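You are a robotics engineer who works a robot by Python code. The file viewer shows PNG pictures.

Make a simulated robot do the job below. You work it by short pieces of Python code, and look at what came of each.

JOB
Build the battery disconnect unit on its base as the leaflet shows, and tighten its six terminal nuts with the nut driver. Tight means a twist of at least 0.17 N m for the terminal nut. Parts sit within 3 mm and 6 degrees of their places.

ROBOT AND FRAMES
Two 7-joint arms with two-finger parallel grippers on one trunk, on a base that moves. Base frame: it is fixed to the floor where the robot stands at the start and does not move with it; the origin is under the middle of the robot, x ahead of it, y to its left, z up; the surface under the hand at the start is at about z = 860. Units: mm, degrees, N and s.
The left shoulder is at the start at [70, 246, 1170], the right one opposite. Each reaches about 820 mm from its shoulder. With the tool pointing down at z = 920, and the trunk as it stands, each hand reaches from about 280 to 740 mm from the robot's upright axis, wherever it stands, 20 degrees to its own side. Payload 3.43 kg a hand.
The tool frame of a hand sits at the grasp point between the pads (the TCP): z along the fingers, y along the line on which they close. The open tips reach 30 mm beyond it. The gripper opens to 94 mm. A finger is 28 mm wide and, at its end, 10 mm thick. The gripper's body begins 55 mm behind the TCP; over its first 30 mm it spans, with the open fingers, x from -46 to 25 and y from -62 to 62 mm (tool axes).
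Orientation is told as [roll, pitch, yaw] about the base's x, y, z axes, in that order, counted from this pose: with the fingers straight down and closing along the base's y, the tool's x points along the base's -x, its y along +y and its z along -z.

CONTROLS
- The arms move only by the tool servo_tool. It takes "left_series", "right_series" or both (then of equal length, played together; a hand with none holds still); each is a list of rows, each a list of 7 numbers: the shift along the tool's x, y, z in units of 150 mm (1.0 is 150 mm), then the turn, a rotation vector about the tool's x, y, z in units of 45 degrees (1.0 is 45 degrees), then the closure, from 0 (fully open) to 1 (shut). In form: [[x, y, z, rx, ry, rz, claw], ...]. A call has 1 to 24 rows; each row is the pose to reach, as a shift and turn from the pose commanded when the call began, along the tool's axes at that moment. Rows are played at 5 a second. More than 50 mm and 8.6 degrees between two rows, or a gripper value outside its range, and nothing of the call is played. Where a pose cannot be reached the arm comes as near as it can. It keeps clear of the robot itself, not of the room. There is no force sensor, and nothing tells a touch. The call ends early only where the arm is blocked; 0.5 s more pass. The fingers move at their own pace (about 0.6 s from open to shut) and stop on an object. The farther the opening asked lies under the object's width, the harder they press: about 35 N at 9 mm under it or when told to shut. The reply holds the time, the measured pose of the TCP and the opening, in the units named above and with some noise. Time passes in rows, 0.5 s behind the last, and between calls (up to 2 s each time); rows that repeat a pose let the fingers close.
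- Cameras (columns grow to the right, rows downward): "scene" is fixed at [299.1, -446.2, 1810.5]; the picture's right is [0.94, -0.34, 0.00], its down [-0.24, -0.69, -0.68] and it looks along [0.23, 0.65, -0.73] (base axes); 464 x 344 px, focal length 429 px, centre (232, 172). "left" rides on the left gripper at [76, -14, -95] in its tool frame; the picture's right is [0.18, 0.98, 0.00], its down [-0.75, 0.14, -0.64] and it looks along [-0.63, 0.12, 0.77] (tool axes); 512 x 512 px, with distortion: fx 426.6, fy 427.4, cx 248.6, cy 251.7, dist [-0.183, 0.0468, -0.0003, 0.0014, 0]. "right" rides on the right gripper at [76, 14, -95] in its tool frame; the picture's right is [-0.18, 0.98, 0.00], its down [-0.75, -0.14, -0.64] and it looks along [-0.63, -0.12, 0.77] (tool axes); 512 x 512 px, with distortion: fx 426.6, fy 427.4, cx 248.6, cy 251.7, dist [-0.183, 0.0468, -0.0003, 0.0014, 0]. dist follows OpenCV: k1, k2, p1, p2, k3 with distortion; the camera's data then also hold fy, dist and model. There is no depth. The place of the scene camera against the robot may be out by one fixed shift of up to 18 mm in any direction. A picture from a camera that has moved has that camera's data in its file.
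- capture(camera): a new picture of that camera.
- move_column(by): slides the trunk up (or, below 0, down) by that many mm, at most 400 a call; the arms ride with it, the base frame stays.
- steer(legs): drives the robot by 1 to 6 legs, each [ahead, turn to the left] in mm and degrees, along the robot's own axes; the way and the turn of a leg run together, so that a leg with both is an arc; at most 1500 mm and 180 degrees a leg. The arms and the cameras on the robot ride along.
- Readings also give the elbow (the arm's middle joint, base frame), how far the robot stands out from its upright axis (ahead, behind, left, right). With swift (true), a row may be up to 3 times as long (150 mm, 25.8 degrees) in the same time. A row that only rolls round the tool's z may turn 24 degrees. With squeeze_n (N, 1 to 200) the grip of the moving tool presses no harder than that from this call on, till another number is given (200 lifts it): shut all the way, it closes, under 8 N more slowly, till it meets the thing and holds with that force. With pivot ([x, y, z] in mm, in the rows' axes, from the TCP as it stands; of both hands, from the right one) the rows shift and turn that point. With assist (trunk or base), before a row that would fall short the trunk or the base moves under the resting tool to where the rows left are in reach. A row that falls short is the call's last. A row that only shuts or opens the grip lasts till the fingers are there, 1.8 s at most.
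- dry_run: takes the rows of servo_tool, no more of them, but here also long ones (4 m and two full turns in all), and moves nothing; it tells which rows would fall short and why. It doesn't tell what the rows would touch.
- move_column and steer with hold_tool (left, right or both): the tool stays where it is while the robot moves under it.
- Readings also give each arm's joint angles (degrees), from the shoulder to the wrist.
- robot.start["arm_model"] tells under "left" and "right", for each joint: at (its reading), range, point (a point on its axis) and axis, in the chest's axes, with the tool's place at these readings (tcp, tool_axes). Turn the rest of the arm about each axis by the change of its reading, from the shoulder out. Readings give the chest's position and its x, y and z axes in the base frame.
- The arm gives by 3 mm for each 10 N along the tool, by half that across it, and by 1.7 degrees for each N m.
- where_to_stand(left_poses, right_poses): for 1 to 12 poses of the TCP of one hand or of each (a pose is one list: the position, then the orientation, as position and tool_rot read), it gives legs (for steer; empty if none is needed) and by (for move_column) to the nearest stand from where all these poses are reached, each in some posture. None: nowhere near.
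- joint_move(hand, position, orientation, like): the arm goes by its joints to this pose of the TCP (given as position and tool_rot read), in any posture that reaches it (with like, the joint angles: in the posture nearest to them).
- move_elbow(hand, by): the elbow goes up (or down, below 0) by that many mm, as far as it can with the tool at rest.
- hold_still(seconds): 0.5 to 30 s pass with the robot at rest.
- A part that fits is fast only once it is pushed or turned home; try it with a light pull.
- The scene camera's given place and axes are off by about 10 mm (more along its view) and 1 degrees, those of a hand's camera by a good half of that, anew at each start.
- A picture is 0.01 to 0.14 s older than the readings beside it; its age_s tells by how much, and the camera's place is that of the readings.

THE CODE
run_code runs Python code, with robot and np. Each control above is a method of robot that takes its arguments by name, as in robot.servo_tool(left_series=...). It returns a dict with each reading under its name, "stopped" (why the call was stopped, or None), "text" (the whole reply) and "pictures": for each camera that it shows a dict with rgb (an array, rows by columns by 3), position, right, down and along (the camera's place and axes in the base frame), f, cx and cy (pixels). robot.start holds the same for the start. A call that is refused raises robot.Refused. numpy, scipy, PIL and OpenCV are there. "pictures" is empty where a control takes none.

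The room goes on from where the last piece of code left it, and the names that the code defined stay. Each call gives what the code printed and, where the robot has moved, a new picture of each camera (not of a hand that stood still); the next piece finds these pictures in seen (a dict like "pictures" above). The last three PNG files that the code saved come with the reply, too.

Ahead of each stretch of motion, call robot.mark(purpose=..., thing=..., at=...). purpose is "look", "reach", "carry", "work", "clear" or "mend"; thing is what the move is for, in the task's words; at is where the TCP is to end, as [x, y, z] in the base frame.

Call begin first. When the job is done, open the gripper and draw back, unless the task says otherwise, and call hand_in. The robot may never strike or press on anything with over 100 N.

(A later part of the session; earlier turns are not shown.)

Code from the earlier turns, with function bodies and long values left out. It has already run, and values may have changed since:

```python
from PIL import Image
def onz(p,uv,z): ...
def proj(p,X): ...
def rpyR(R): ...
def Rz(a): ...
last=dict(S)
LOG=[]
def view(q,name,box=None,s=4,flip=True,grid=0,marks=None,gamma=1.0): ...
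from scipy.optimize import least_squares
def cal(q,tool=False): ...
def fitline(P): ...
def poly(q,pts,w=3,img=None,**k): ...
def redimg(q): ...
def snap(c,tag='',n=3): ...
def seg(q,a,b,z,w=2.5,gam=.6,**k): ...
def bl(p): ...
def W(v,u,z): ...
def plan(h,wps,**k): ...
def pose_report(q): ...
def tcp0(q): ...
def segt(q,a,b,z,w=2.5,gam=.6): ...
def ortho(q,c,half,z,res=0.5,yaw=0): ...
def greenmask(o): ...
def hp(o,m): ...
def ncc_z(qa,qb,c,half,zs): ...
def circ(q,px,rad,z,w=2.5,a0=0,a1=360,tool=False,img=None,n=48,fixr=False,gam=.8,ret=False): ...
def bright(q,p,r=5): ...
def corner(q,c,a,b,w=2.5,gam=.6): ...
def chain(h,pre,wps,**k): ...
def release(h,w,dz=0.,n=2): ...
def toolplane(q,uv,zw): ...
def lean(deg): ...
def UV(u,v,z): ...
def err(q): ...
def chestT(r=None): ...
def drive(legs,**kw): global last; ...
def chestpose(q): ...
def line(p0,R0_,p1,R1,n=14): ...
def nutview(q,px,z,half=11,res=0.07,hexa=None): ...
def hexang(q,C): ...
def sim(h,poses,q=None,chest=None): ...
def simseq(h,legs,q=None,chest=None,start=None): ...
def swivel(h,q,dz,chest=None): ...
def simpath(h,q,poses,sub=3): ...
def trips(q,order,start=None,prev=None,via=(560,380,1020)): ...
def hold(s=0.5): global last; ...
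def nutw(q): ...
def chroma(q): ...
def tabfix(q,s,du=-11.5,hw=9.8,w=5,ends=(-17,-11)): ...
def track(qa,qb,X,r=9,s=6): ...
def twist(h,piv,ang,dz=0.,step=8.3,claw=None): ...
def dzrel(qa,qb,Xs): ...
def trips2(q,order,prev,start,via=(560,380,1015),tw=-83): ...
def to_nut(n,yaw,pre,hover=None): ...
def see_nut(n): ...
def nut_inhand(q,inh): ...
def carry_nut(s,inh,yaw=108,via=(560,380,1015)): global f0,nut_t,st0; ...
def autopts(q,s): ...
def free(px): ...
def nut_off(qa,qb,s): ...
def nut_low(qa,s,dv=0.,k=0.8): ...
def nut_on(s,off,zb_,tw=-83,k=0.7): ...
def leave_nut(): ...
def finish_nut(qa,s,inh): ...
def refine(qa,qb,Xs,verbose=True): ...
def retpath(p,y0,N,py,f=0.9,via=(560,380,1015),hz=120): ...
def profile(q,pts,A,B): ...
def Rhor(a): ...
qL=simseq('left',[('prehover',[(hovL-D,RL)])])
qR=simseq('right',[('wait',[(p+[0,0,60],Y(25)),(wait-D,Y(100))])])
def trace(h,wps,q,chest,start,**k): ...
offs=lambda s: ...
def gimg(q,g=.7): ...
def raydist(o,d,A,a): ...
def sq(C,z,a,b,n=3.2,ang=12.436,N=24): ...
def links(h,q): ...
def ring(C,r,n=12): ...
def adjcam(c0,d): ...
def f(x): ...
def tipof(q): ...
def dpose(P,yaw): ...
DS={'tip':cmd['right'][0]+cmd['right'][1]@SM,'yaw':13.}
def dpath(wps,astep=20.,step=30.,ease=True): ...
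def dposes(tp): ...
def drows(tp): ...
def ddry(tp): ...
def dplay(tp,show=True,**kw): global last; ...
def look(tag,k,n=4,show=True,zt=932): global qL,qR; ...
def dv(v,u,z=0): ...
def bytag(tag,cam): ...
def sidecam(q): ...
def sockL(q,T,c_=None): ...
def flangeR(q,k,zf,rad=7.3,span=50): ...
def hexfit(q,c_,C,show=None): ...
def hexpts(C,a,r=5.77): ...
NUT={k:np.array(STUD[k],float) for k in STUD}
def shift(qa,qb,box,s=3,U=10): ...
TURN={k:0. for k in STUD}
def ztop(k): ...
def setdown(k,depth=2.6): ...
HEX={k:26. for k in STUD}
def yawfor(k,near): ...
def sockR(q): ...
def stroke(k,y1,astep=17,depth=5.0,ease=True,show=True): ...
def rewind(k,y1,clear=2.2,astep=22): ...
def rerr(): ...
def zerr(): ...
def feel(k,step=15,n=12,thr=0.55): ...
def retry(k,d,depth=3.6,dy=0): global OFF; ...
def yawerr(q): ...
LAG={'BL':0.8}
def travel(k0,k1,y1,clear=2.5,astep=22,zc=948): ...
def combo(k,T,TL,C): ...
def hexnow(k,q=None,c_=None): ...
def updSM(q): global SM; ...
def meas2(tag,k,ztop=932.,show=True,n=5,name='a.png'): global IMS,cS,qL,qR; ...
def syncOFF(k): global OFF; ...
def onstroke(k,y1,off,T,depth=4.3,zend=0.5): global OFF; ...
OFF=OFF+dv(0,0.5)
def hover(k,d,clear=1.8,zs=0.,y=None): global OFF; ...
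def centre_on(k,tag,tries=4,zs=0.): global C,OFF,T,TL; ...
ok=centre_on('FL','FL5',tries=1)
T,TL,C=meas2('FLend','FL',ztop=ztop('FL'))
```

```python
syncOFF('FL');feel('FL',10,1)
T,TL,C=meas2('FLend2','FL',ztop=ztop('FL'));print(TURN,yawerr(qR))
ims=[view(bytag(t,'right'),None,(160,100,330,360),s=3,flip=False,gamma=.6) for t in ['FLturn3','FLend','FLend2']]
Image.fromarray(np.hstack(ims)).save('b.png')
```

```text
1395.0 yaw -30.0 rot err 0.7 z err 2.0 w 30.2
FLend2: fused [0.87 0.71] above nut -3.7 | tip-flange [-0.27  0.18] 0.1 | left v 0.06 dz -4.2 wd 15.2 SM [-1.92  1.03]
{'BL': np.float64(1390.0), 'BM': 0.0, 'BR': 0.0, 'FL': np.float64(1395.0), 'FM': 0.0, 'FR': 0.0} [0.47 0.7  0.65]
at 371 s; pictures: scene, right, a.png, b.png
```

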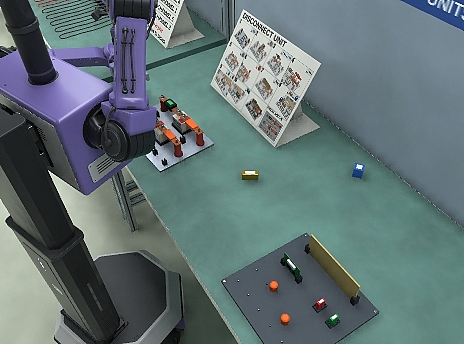

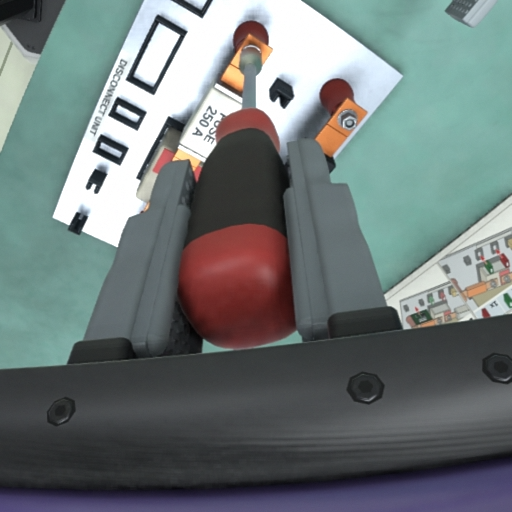

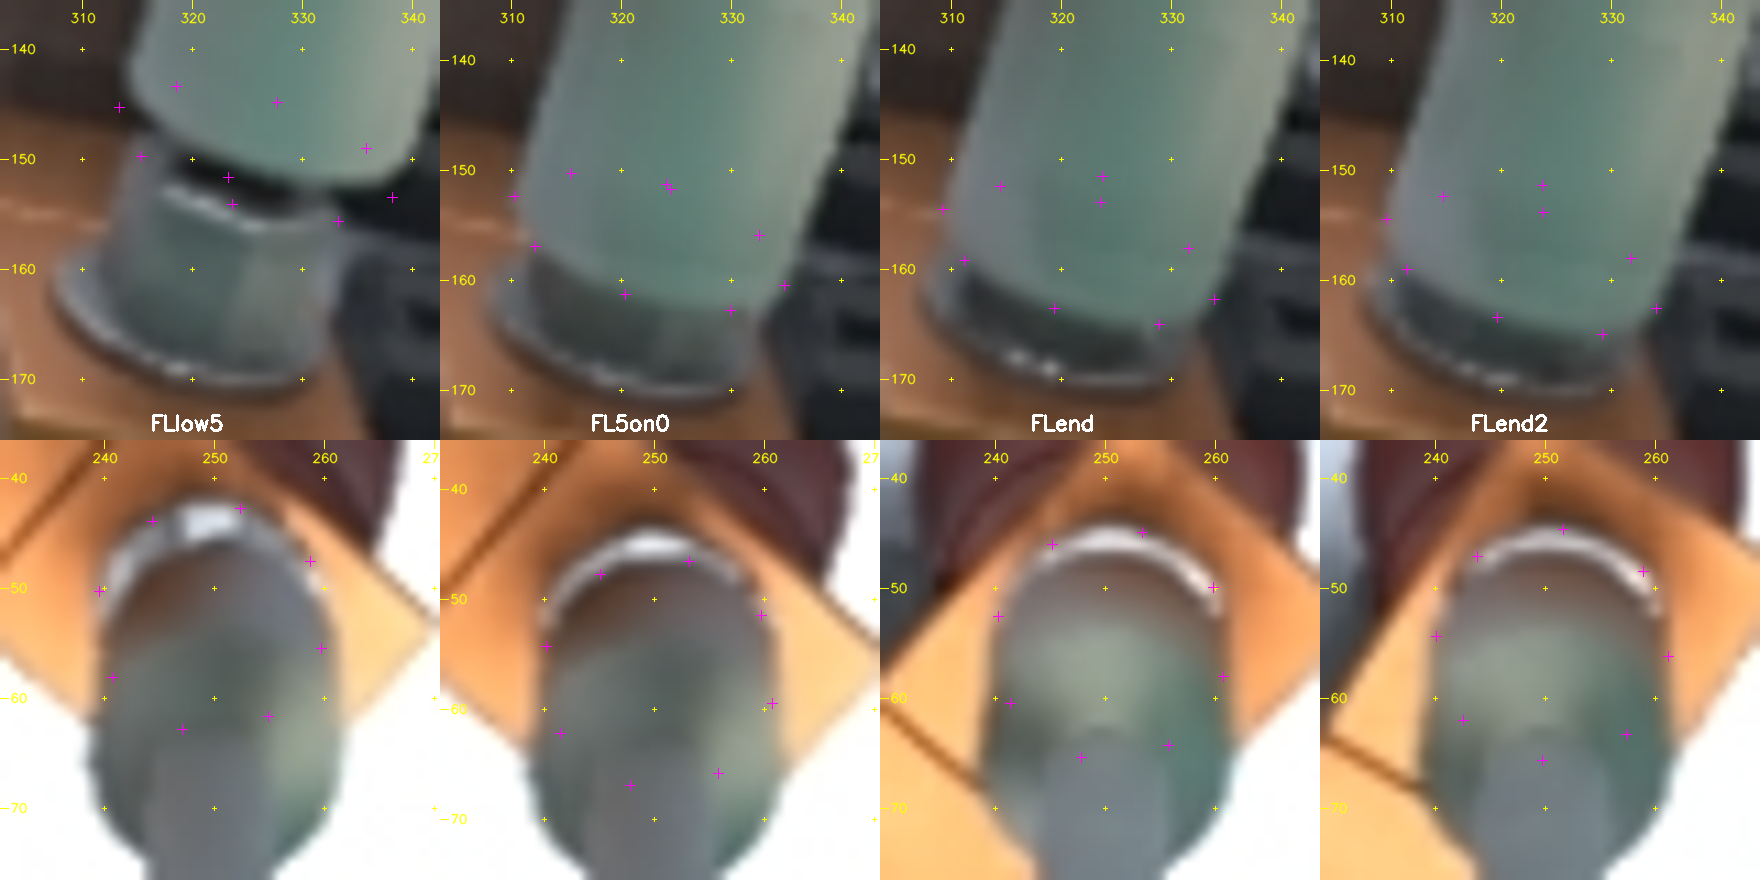

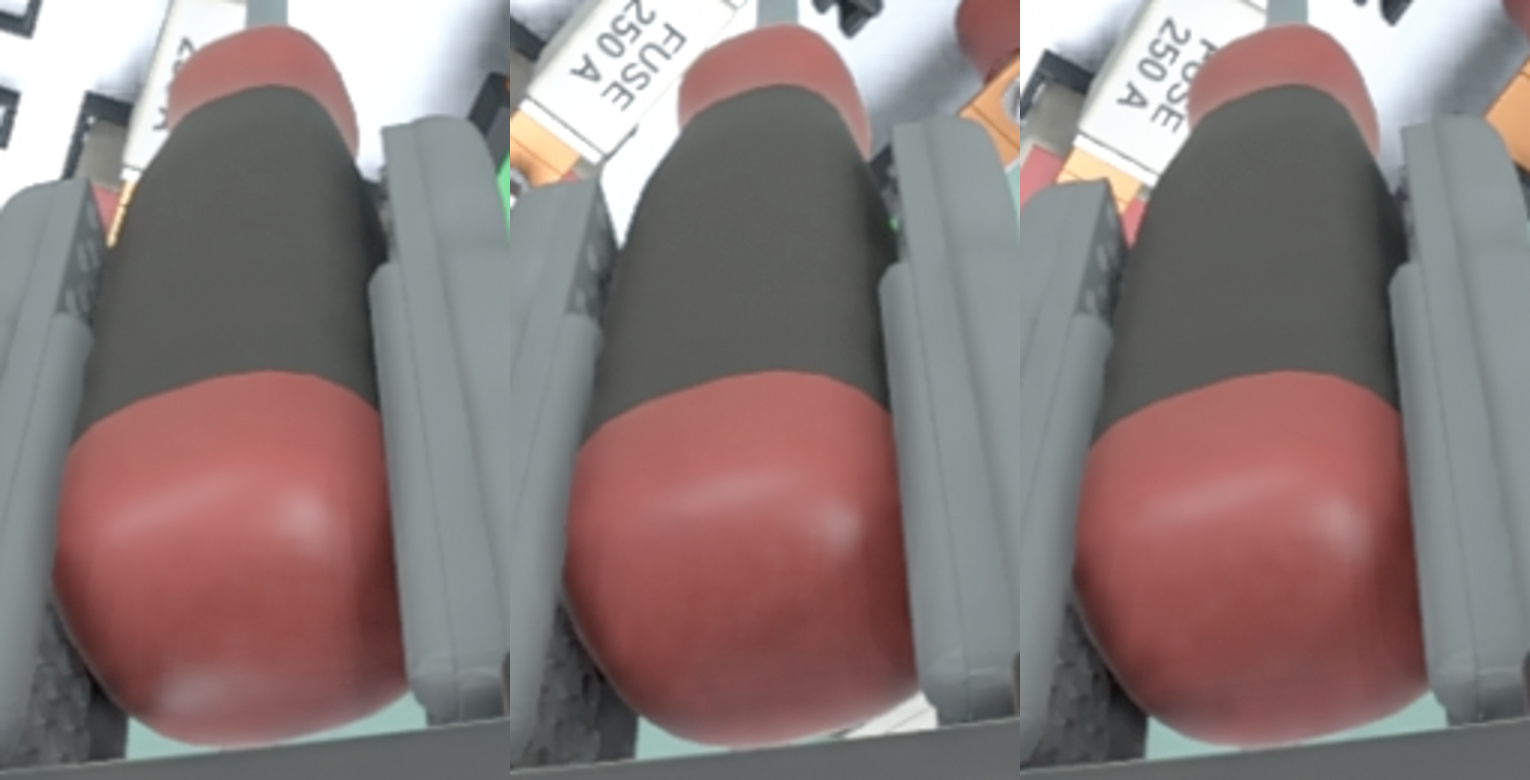

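```python
LAG['FL']=0.55
OFF=dv(2.9,-2.3,-0.5)
def travel(k0,k1,y1,clear=2.5,astep=22,zc=948):
    P=W(*NUT[k1],0)+OFF;zt=ztop(k1);y0=DS['yaw'];T0=DS['tip']*[1,1,0]
    tp=[(T0+[0,0,DS['tip'][2]+.5],y0+6),(T0+[0,0,ztop(k0)+4],y0+6.5),(T0+[0,0,zc-4],y0+7)];y0+=7
    n=max(int(np.ceil(abs(y1-y0)/astep))+1,int(np.linalg.norm(P-T0)/25)+2);w=np.ones(n);w[0]=w[-1]=.5;f=np.cumsum(w)/w.sum()
    tp+=[((T0+(P-T0)*x)*[1,1,0]+[0,0,zc],y0+x*(y1-y0)) for x in f]+[(P+[0,0,zt+clear+4],y1),(P+[0,0,zt+clear+1.5],y1),(P+[0,0,zt+clear],y1)]
    return tp
tp=travel('FL','FM',282,clear=3.5)
robot.mark(purpose='carry',thing='nut driver to the front-middle terminal nut',at=[float(x) for x in dpose(*tp[-1])[0]])
print(len(tp),ddry(tp))
dplay(tp,swift=True);IMS=[]
T,TL,C=meas2('FMlow','FM',ztop=ztop('FM'));print(bl(C)-NUT['FM'],combo('FM',T,TL,C))
print('FL hex',hexfit(qL,cS,W(*NUT['FL'],928.2))[0])
view(qL,'b.png',box=(250,40,350,190),s=7,flip=False,gamma=.8);
```

```text
21 every row is in reach
t=375.6 yaw 282 tip cmd [603.17 509.95] 935.0 tcp err [-1.16  0.36 -0.2 ] rot err [ 0.33  0.38 -0.2 ] w 29.8 J [95.5, 24.3, 112.1, 115.2, -20.1, -140.3, -98.9]
FMlow: fused [0.8  0.26] above nut 4.1 | tip-flange [0.03 0.14] 0.05 | left v -0.1 dz 2.9 wd 14.9 SM [-2.15  1.03]
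[0.77 0.12] [0.03 0.19]
FL hex 24.988298663172138
at 376 s; pictures: scene, right, a.png, b.png
```

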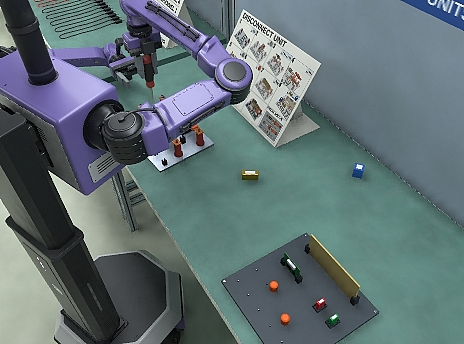

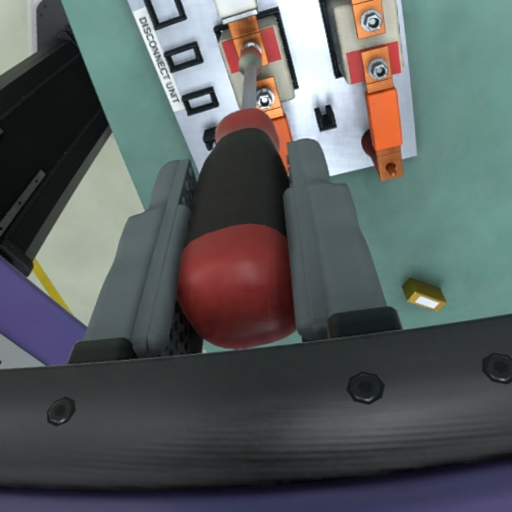

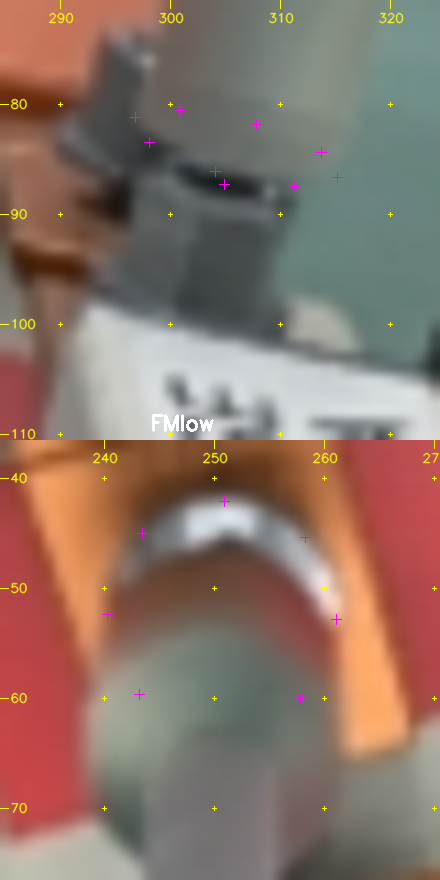

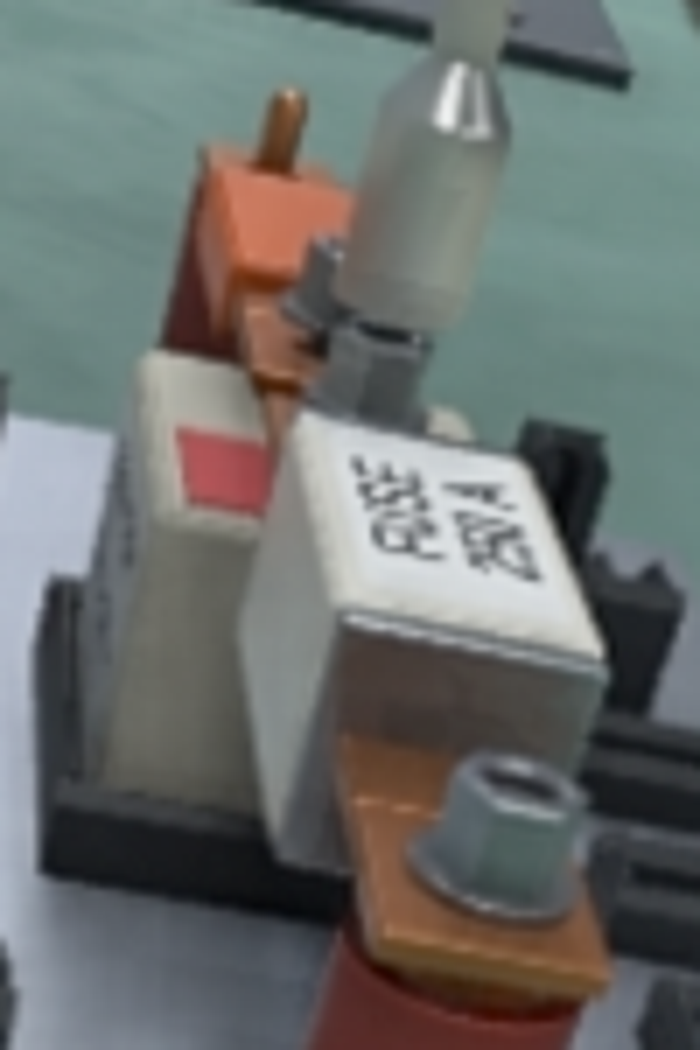

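```python
def capcurve(q):
    a=q['rgb'].astype(float);rd=(a[...,0]-a[...,1])/(a[...,0]+a[...,1]+10);out=[]
    for x in range(192,286):
        col=rd[212:262,x];lo,hi=np.median(col[:5]),np.median(col[-6:]);k=np.argmax(col>(lo+hi)/2)
        if k>0 and hi-lo>.1: out.append((x,212+k-1+((lo+hi)/2-col[k-1])/(col[k]-col[k-1])))
    return onz(cal(q,True),np.array(out),-9.)[:,:2]
def hfit(q,x0=None):
    P_=capcurve(q)
    def f(x):
        a,n=(x[3],x[4]) if x0 is None else x0
        L=(P_-x[:2])@Rz(x[2])[:2,:2];return np.r_[((np.abs(L/a)**n).sum(1)**(1/n)-1)*a/.05,(x[1]-0)/.15,(x[3]-15.5)/.3]
    o=least_squares(f,[-1,0,0,15.5,3.],loss='soft_l1');return o.x,np.median(np.abs(o.fun))*.05
for tag in ['drvboth','drvheld','BLon','BLturn3','BLturn4','BLturn5','BLturn7','BLturn8','FLlow','FLturn1','FLturn3','FLlow5','FLend','FLend2','FMlow']:
    x,r_=hfit(bytag(tag,'right'));print(tag,x,round(r_,3),bytag(tag,'right')['w'])
```

```text
drvboth [-3.57 -1.38 -9.13 15.95  2.67] 0.03 30.5
drvheld [-3.36 -1.34 -8.67 15.75  2.67] 0.033 30.2
BLon [-3.71 -1.33 -8.49 16.09  2.6 ] 0.032 30.2
BLturn3 [-3.75 -1.36 -9.39 16.15  2.59] 0.028 30.2
BLturn4 [ -3.89  -1.39 -10.37  16.38   2.6 ] 0.031 30.1
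BLturn5 [ -3.58  -1.26 -10.6   16.21   2.6 ] 0.035 30.1
BLturn7 [ -3.25  -1.16 -10.02  15.99   2.59] 0.035 30.1
BLturn8 [-3.25 -1.17 -9.52 15.93  2.66] 0.03 30.1
FLlow [ -3.36  -1.23 -10.04  16.03   2.62] 0.029 30.0
FLturn1 [ -3.27  -1.13 -10.55  16.02   2.6 ] 0.03 30.0
FLturn3 [ -3.24  -1.13 -11.31  16.06   2.6 ] 0.034 30.0
FLlow5 [ -3.28  -1.18 -10.64  16.06   2.62] 0.028 29.9
FLend [ -3.36  -1.17 -12.46  16.17   2.61] 0.031 29.9
FLend2 [ -3.43  -1.19 -12.1   16.23   2.6 ] 0.033 30.2
FMlow [ -3.34  -1.19 -11.38  16.17   2.61] 0.033 29.8
at 376 s; pictures: none, as the robot has not moved
```

```python
def phase(): return 30+hfit(qR)[0][2]
def onstroke(k,y1,off,T,depth=4.0,zend=0.3,y0=None):
    global OFF
    syncOFF(k);OFF=OFF-dv(.75*off[0],.9*off[1]+.1);zs=float(np.clip(DS['tip'][2]-T[2],-2,2));OFF[2]=0
    P=W(*NUT[k],0)+OFF;zt=ztop(k);y0=DS['yaw'] if y0 is None else y0;z0=T[2];y1=y0 if y1 is None else y1
    tp=[(P+[0,0,z+zs],y0) for z in(min(z0-.5,zt+1.7),zt-.3,zt-2.6)]
    a=y0-y1;n=min(21,int(np.ceil(a/16))+1);w=np.ones(n);w[0]=w[-1]=.5;f=np.cumsum(w)/w.sum()
    if a>0: tp+=[(P+[0,0,zt-min(depth,3+.4*i)-a*x/360+zs+(zend-zs)*min(1,2*x)],y0-a*x) for i,x in enumerate(f)]
    d=ddry(tp)
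    if 'every row' not in d: print(d);return False
    r=dplay(tp,swift=True);TURN[k]+=a;OFF[2]=zend if a>0 else zs
    return not r['stopped']
def cycle(k,y1,tag,y0=None,nextmax=331):
    """set on, turn to y1, lift, wind back, hover and measure"""
    global T,TL,C,OFF,ZS
    off=combo(k,T,TL,C)
    if np.abs(off).max()>2.2: print('far off',off);return False
    ZS=float(np.clip(DS['tip'][2]-T[2],-1.5,1.5));ys=DS['yaw'] if y0 is None else y0;h0=HEX[k]
    if not onstroke(k,y1,off,T,y0=y0): return False
    T,TL,C=meas2(tag+'turn',k,ztop=ztop(k));eng=T[2]-ztop(k)<-1.2
    if rerr()>0.55: print('twist',rerr());return False
    HEX[k]=(y1-(phase()-4.5))%60 if eng else (h0-(ys-y1))%60
    if eng: TURN[k]-=4.5
    y=HEX[k]+phase();y+=60*np.floor((nextmax-y)/60);print('  engaged',eng,'hex',round(HEX[k],1),'phase',round(phase(),1),'next yaw',round(y,1),'turn',TURN[k])
    syncOFF(k);OFF[2]=ZS
    dplay(rewind(k,float(y),clear=2.3),swift=True)
    T,TL,C=meas2(tag+'low',k,ztop=ztop(k));return True
NUT['FM']=NUT['FM']+[0.35,0.1]
robot.mark(purpose='work',thing='front-middle terminal nut',at=[float(x) for x in dpose(W(*NUT['FM'],924),0)[0]])
ok=cycle('FM',-42,'FM1',y0=284.6)
```

```text
t=380.9 yaw -42 tip cmd [603.13 509.49] 927.4 tcp err [-0.58  2.7   0.21] rot err [0.27 0.3  0.  ] w 29.8 J [164.3, 11.4, 48.9, 116.2, -0.3, -74.5, 153.6]
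FM1turn: fused [-0.12  0.36] above nut -3.6 | tip-flange [ 0.4  -0.18] 0.06 | left v -0.12 dz -6.6 wd 15.0 SM [-2.36  0.94]
  engaged True hex 4.3 phase 18.2 next yaw 322.5 turn 322.1
t=385.7 yaw 322 tip cmd [603.16 509.26] 932.3 tcp err [-1.62  1.79 -0.62] rot err [0.24 0.32 0.1 ] w 29.8 J [93.3, 23.7, 113.5, 115.7, -19.5, -143.0, -137.0]
FM1low: fused [ 0.45 -0.07] above nut 0.9 | tip-flange [ 0.48 -0.09] 0.06 | left v -0.06 dz 0.1 wd 14.9 SM [-2.49  0.81]
at 386 s; pictures: scene, right, a.png
```

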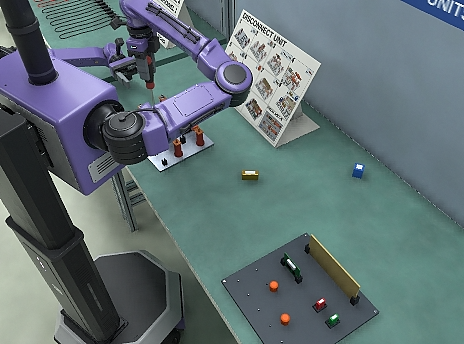

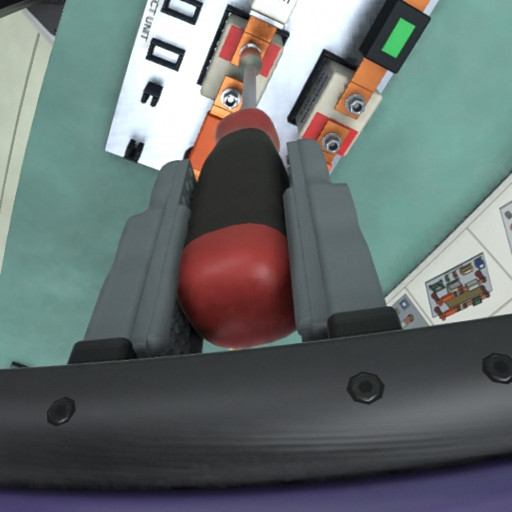

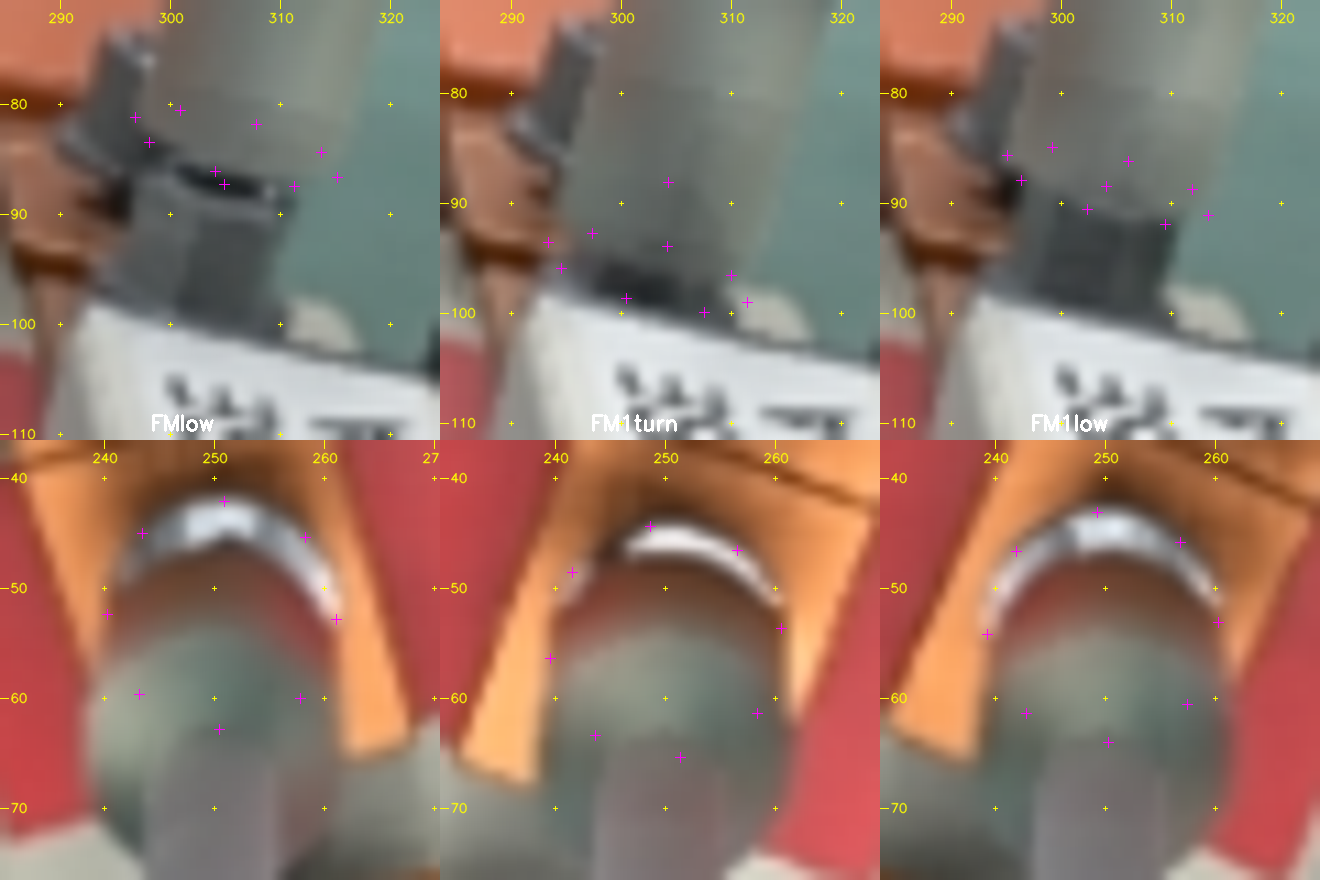

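```python
IMS=[]
ok=cycle('FM',-40,'FM2')
if ok: ok=cycle('FM',-40,'FM3')
```

```text
t=391.1 yaw -40 tip cmd [602.79 509.05] 926.4 tcp err [-1.15  1.72  0.2 ] rot err [0.35 0.1  0.1 ] w 29.8 J [163.9, 12.0, 49.5, 116.6, -1.3, -74.4, 152.4]
FM2turn: fused [0.34 0.39] above nut -3.7 | tip-flange [ 0.05 -0.06] 0.06 | left v -0.12 dz -6.6 wd 15.2 SM [-2.39  0.9 ]
  engaged True hex 6.7 phase 17.8 next yaw 324.5 turn 680.1
t=395.8 yaw 324 tip cmd [602.81 509.18] 932.7 tcp err [-1.29  2.71  0.69] rot err [ 0.23  0.33 -0.1 ] w 29.8 J [93.5, 23.5, 113.6, 115.6, -19.2, -143.2, -138.6]
FM2low: fused [-0.33  0.75] above nut 3.3 | tip-flange [-0.28  0.05] 0.03 | left v -0.97 dz 1.3 wd 14.9 SM [-2.6   0.75]
t=401.3 yaw -40 tip cmd [603.06 508.49] 925.4 tcp err [-1.74  2.24 -0.2 ] rot err [0.55 0.19 0.1 ] w 29.8 J [163.7, 12.2, 49.5, 116.7, -1.6, -74.2, 152.5]
FM3turn: fused [0.19 0.49] above nut -3.9 | tip-flange [1.46 0.92] 0.29 | left v -0.09 dz -5.7 wd 15.1 SM [-2.35  0.9 ]
  engaged True hex 6.8 phase 17.7 next yaw 324.5 turn 1040.1
t=406.1 yaw 324 tip cmd [603.06 508.78] 930.7 tcp err [-1.18  0.43  0.41] rot err [ 0.26  0.19 -0.1 ] w 29.8 J [92.9, 24.1, 113.6, 116.2, -19.9, -142.8, -139.1]
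FM3low: fused [ 0.78 -1.3 ] above nut 1.8 | tip-flange [ 1.17 -1.25] 0.1 | left v 0.25 dz 0.8 wd 15.1 SM [-2.52  0.65]
at 406 s; pictures: scene, a.png
```

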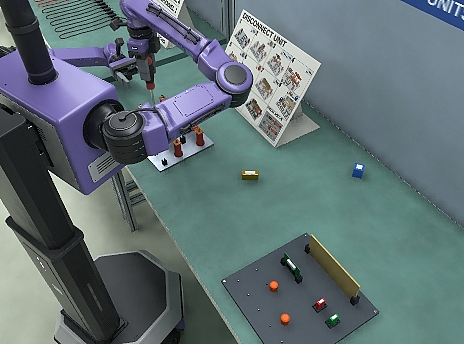

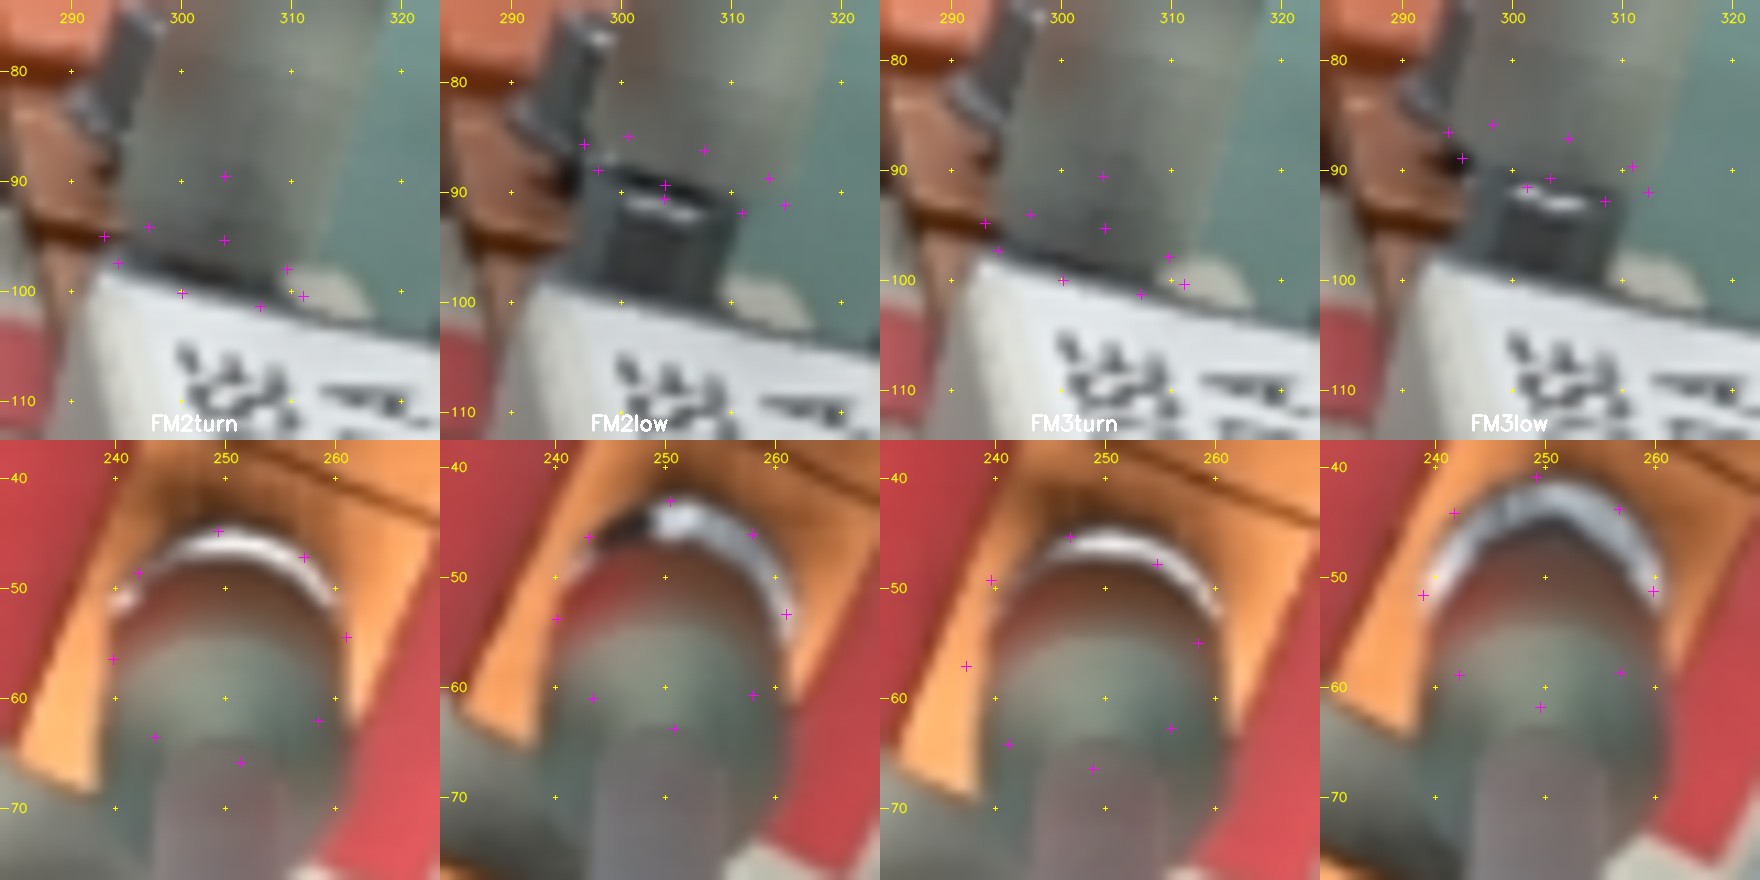

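```python
def finish(k,yfast,tag):
    global T,TL,C,OFF
    ys=DS['yaw'];h0=HEX[k]
    if not onstroke(k,yfast,combo(k,T,TL,C),T,depth=4.6): return False
    T,TL,C=meas2(tag+'turn',k,ztop=ztop(k))
    if T[2]-ztop(k)>-1.5:
        print('not engaged');return False
    print('rot err',rerr())
    syncOFF(k);OFF[2]=float(np.clip(-zerr(),-1.5,1))
    for i in range(4):
        if rerr()>0.65 or DS['yaw']<-38: break
        st=15 if rerr()<0.45 else 10
        stroke(k,DS['yaw']-st,astep=8,show=False);print(TURN[k],'yaw',DS['yaw'],'rot err',round(rerr(),2),'z err',round(zerr(),1),'w',last['right_gripper_width'])
    T,TL,C=meas2(tag+'end',k,ztop=ztop(k));print(yawerr(qR),'handle',hfit(qR)[0][2]);return True
IMS=[]
finish('FM',10,'FM4')
```

```text
t=411.5 yaw 10 tip cmd [602.37 509.54] 923.9 tcp err [-0.76  1.03 -0.24] rot err [ 0.31  0.56 -0.  ] w 29.8 J [155.9, 18.0, 55.9, 117.0, -9.8, -78.7, 112.1]
FM4turn: fused [-0.6   1.06] above nut -4.8 | tip-flange [-0.98  0.94] 0.27 | left v -0.04 dz -4.9 wd 15.2 SM [-2.58  0.55]
rot err -0.0017453292519764858
1369.6 yaw -5.0 rot err 0.6 z err -0.3 w 29.8
1379.6 yaw -15.0 rot err 0.6 z err -0.3 w 29.9
1389.6 yaw -25.0 rot err 0.6 z err -0.3 w 29.9
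1399.6 yaw -35.0 rot err 0.7 z err -0.8 w 29.9
FM4end: fused [0.03 1.27] above nut -4.9 | tip-flange [-0.49  1.32] 0.04 | left v -0.15 dz -4.7 wd 15.0 SM [-2.55  0.66]
[0.39 0.7  0.61] handle -12.84105864550471
at 415 s; pictures: scene, right, a.png
```

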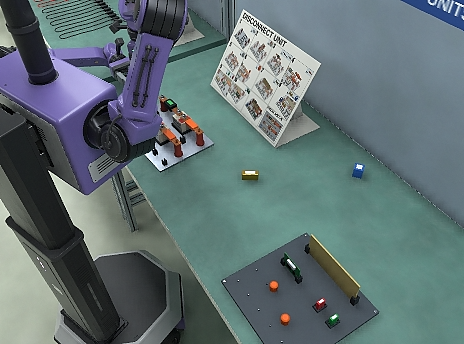

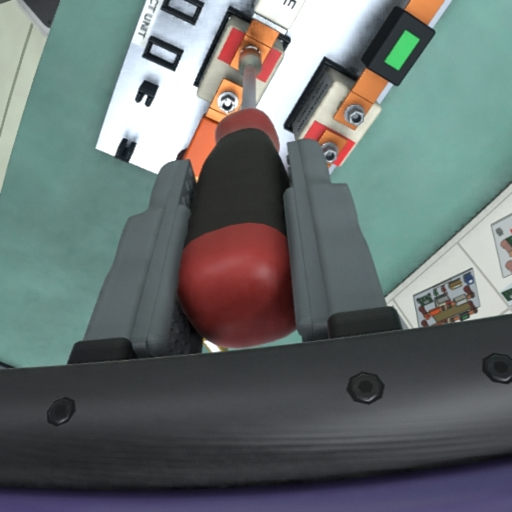

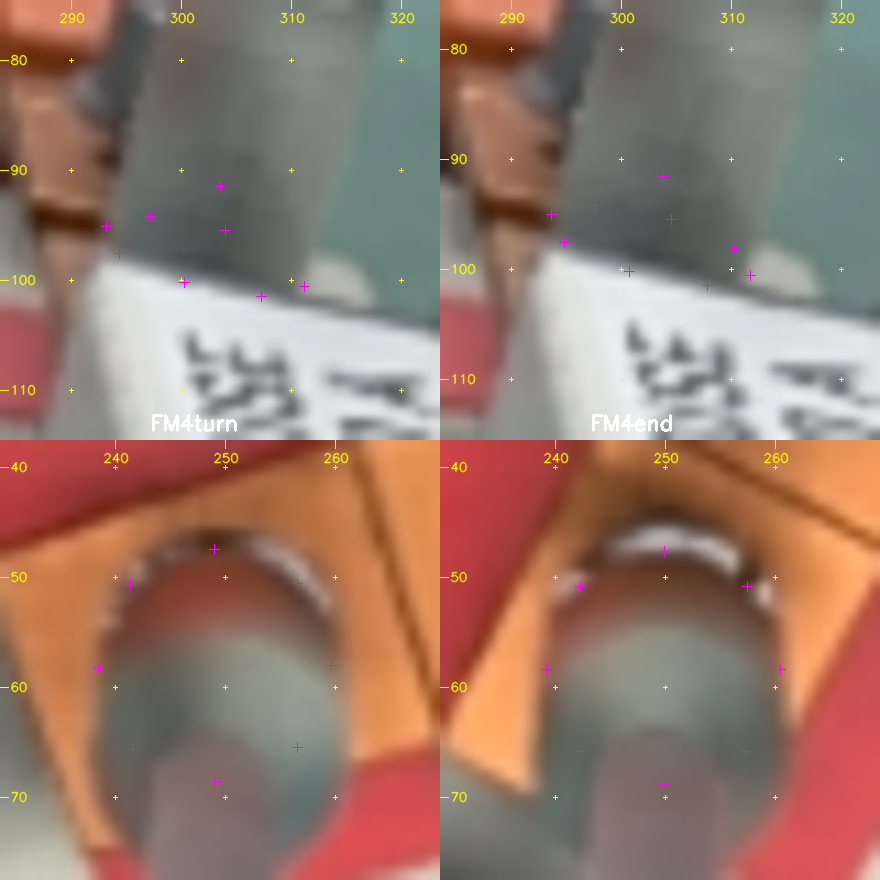

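```python
LAG['FM']=0.55
q=bytag('FM3low','right');print('FR hex',[hexfit(bytag(t,'right'),cal(bytag(t,'right')),W(*NUT['FR'],932)) [0] for t in ('FMlow','FM1low','FM2low','FM3low','FM4end')])
cs=np.array([bl(hexfit(bytag(t,'right'),cal(bytag(t,'right')),W(*NUT['FR'],932))[1])-NUT['FR'] for t in ('FMlow','FM1low','FM2low','FM3low','FM4end')]);print(cs)
q=bytag('FM4end','right');C0=W(*NUT['FR'],932);a_,C1=hexfit(q,cal(q),C0);pc=proj(cal(q),C0)
view(q,'b.png',(pc[0]-18,pc[1]-18,pc[0]+18,pc[1]+18),s=16,flip=False,marks=proj(cal(q),hexpts(C1,a_)),gamma=1.2);
```

```text
FR hex [np.float64(7.960538556657568), np.float64(8.885191135616736), np.float64(9.096676154291409), np.float64(9.107787168098058), np.float64(8.220527178275411)]
[[ 0.6  -0.08]
 [ 0.19 -0.03]
 [ 0.36  0.7 ]
 [ 0.26 -0.06]
 [-0.09  1.05]]
at 415 s; pictures: b.png
```

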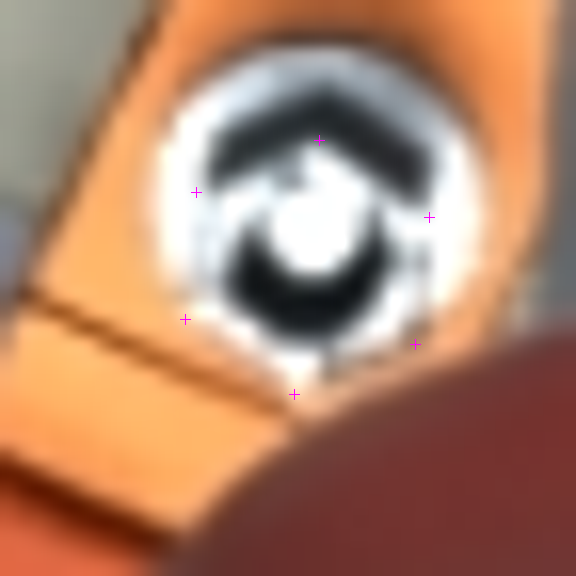

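```python
for q in LOG:
    if q['cam']=='right' and (q['tag'].startswith('nut') or q['tag'].startswith('n') and 'open' in q['tag']): print(q['id'],q['tag'],rpyR(q['R']).round(1),bl(q['tcp']).round(0),q['tcp'][2].round(1),q['w'])
```

```text
53 n3open [ -0.2   0.2 -17.6] [ 556. -100.] 899.2 19.7
56 n3open2 [ -0.1   0.1 -20.6] [ 555. -102.] 901.3 17.8
58 nutFRhover [  0.1  -0.2 107.8] [602. 480.] 984.3 9.1
59 nutFRlow [  0.1  -0.2 107.8] [603. 477.] 964.4 9.1
60 nutFRon [ -0.1  -0.3 107.9] [599. 477.] 959.7 9.1
61 nutFRtwist [ 0.1 -0.2  8.8] [601. 477.] 957.2 9.1
62 nutFRpress [0.3 0.  8.7] [601. 477.] 957.1 9.1
63 nutFRpull [0.1 0.2 9. ] [601. 479.] 959.6 9.1
64 n6open [  0.3  -0.3 100. ] [ 559. -220.] 901.4 19.0
65 nutFMhover [ -0.1  -0.1 108. ] [600. 511.] 981.7 9.0
66 nutFMlow [ -0.1  -0.1 108. ] [600. 511.] 963.2 9.0
67 nutFMon [ 0.  -0.3 25.3] [599. 513.] 957.9 9.0
68 n2open [  0.4  -0.1 102. ] [ 482. -149.] 900.7 19.2
69 nutBRhover [  0.2  -0.4 108. ] [685. 477.] 982.1 9.1
70 nutBRlow [  0.1  -0.4 108. ] [686. 478.] 965.7 9.1
71 nutBRon [ 0.2 -0.3 25.2] [685. 479.] 957.4 9.1
72 n1open [  0.3  -0.2 100.9] [ 474. -107.] 901.7 18.8
73 nutBMhover [  0.3  -0.2 108. ] [685. 511.] 981.8 9.2
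74 nutBMlow [  0.3  -0.2 108.1] [686. 512.] 963.9 9.2
75 nutBMon [ 0.2 -0.3 25.2] [683. 512.] 957.9 9.2
76 n4open [ 0.2  0.1 42. ] [ 643. -117.] 899.0 18.9
77 n4open [ 0.1  0.1 18.1] [ 643. -116.] 902.4 18.9
78 nutFLhover [ -0.   -0.2 108. ] [601. 619.] 983.1 9.1
79 nutFLlow [ -0.   -0.2 108. ] [602. 619.] 966.2 9.1
80 nutFLon [ 0.   0.  25.4] [601. 620.] 958.2 9.1
81 n5open [ 0.2  0.2 18.8] [ 626. -172.] 902.3 20.2
82 nutBLhover [  0.3  -0.1 107.8] [686. 619.] 982.3 8.8
83 nutBLlow [  0.3   0.  107.7] [685. 620.] 965.1 8.8
84 nutBLon [ 0.2 -0.2 25.1] [686. 620.] 958.3 8.8
at 415 s; pictures: none, as the robot has not moved
```

```python
HEX['FR']=8.6;TURN['FR']=16.5;NUT['FR']=NUT['FR']+[0.2,0.2]
for k in('BM','BR'): HEX[k]=25.5
OFF=dv(2.6,-2.7,0.)
y=HEX['FR']+phase()+300;print(y)
tp=travel('FM','FR',float(y),clear=3.0,zc=944)
robot.mark(purpose='carry',thing='nut driver to the front-right terminal nut',at=[float(x) for x in dpose(*tp[-1])[0]])
print(len(tp),ddry(tp))
dplay(tp,swift=True);IMS=[]
T,TL,C=meas2('FRlow','FR',ztop=ztop('FR'));print(bl(C)-NUT['FR'],combo('FR',T,TL,C))
C0=W(*NUT['FM'],928.2);a_,C1=hexfit(qR,cal(qR),C0);pc=proj(cal(qR),C0);print('FM hex',a_,pc)
view(qR,'b.png',(pc[0]-18,pc[1]-18,pc[0]+18,pc[1]+18),s=16,flip=False,marks=proj(cal(qR),hexpts(C1,a_)),gamma=1.2);
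```

```text
325.7589413544953
24 every row is in reach
t=420.7 yaw 326 tip cmd [603.13 475.68] 935.0 tcp err [-1.83  0.64 -0.95] rot err [0.22 0.33 0.04] w 30.0 J [93.7, 30.6, 114.4, 121.4, -17.0, -142.2, -141.4]
FRlow: fused [-0.39 -0.5 ] above nut 3.2 | tip-flange [0.1  0.04] 0.12 | left v 0.35 dz 1.3 wd 17.4 SM [-2.58  0.61]
[-0.49 -0.54] [ 0.1 -0.2]
FM hex 9.913540547067871 [275.06   8.9 ]
at 421 s; pictures: scene, right, a.png, b.png
```

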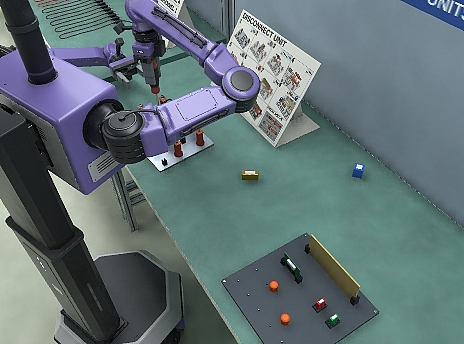

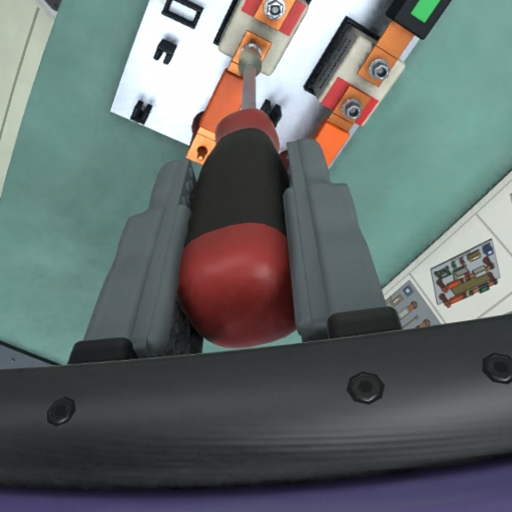

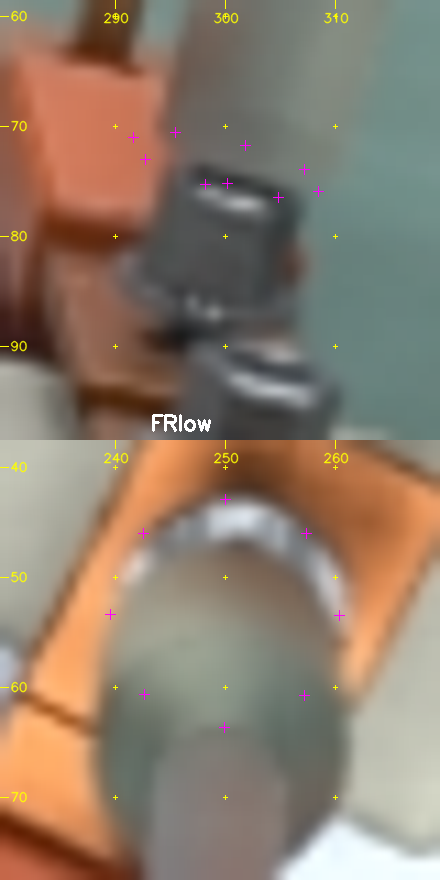

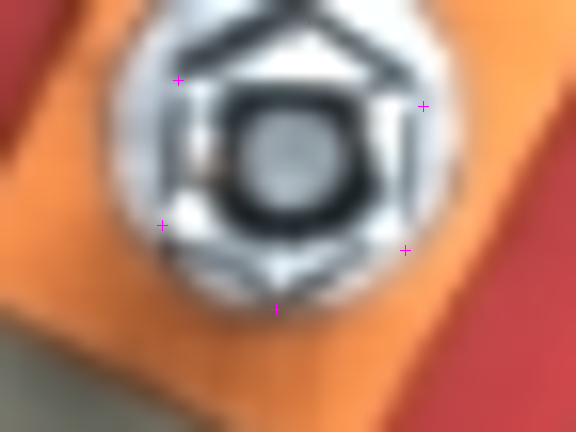

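```python
_sockL=sockL
def sockL(q,T,c_=None):
    TL,wd=_sockL(q,T,c_);global WD;WD=wd;return TL,wd
def combo(k,T,TL,C):
    f=bl(T)-NUT[k];r=bl(T)-bl(C);l=(bl(TL)-NUT[k])[0]
    if np.linalg.norm(r-f)>1.4: r=f
    v=np.median([f[0],r[0],l]) if abs(WD-15.1)<.6 else .45*f[0]+.55*r[0]
    return np.array([v,.45*f[1]+.55*r[1]])
WD=17.4;print(combo('FR',T,TL,C))
robot.mark(purpose='work',thing='front-right terminal nut',at=[float(x) for x in dpose(W(*NUT['FR'],924),0)[0]])
IMS=[]
ok=cycle('FR',-38,'FR1')
if ok: ok=cycle('FR',-38,'FR2')
```

```text
[-0.12 -0.2 ]
t=426.1 yaw -38 tip cmd [603.2  475.71] 927.2 tcp err [-2.26  1.37 -0.04] rot err [0.09 0.44 0.  ] w 30.0 J [161.8, 21.7, 51.2, 121.9, -7.9, -78.1, 156.1]
FR1turn: fused [-0.3  0.4] above nut -3.7 | tip-flange [0.03 0.03] 0.04 | left v -0.41 dz -4.6 wd 14.7 SM [-2.52  0.63]
  engaged True hex 8.8 phase 17.7 next yaw 326.5 turn 375.7589413544953
t=430.9 yaw 326 tip cmd [603.18 475.77] 933.1 tcp err [-2.79  1.06 -0.28] rot err [0.08 0.31 0.  ] w 30.0 J [93.3, 30.3, 114.8, 121.0, -16.4, -143.2, -141.5]
FR1low: fused [ 0.03 -0.29] above nut 1.7 | tip-flange [ 0.8  -0.07] 0.05 | left v 0.97 dz -0.4 wd 17.0 SM [-2.52  0.62]
t=436.3 yaw -38 tip cmd [602.83 475.81] 926.2 tcp err [-0.72  0.52 -1.64] rot err [0.23 0.46 0.2 ] w 30.0 J [163.8, 20.1, 49.4, 122.0, -6.0, -76.6, 153.3]
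FR2turn: fused [-0.34  0.07] above nut -4.3 | tip-flange [0.28 0.09] 0.03 | left v -0.51 dz -5.0 wd 14.9 SM [-2.55  0.62]
  engaged True hex 9.9 phase 16.6 next yaw 326.5 turn 735.7589413544953
t=441.1 yaw 326 tip cmd [602.84 475.8 ] 932.7 tcp err [-1.64  1.31 -0.45] rot err [0.39 0.22 0.2 ] w 30.0 J [93.4, 30.3, 115.0, 121.3, -16.4, -143.3, -141.5]
FR2low: fused [0.38 0.24] above nut 3.0 | tip-flange [ 0.04 -0.02] 0.08 | left v 1.03 dz 1.0 wd 17.0 SM [-2.53  0.58]
at 441 s; pictures: scene, a.png
```

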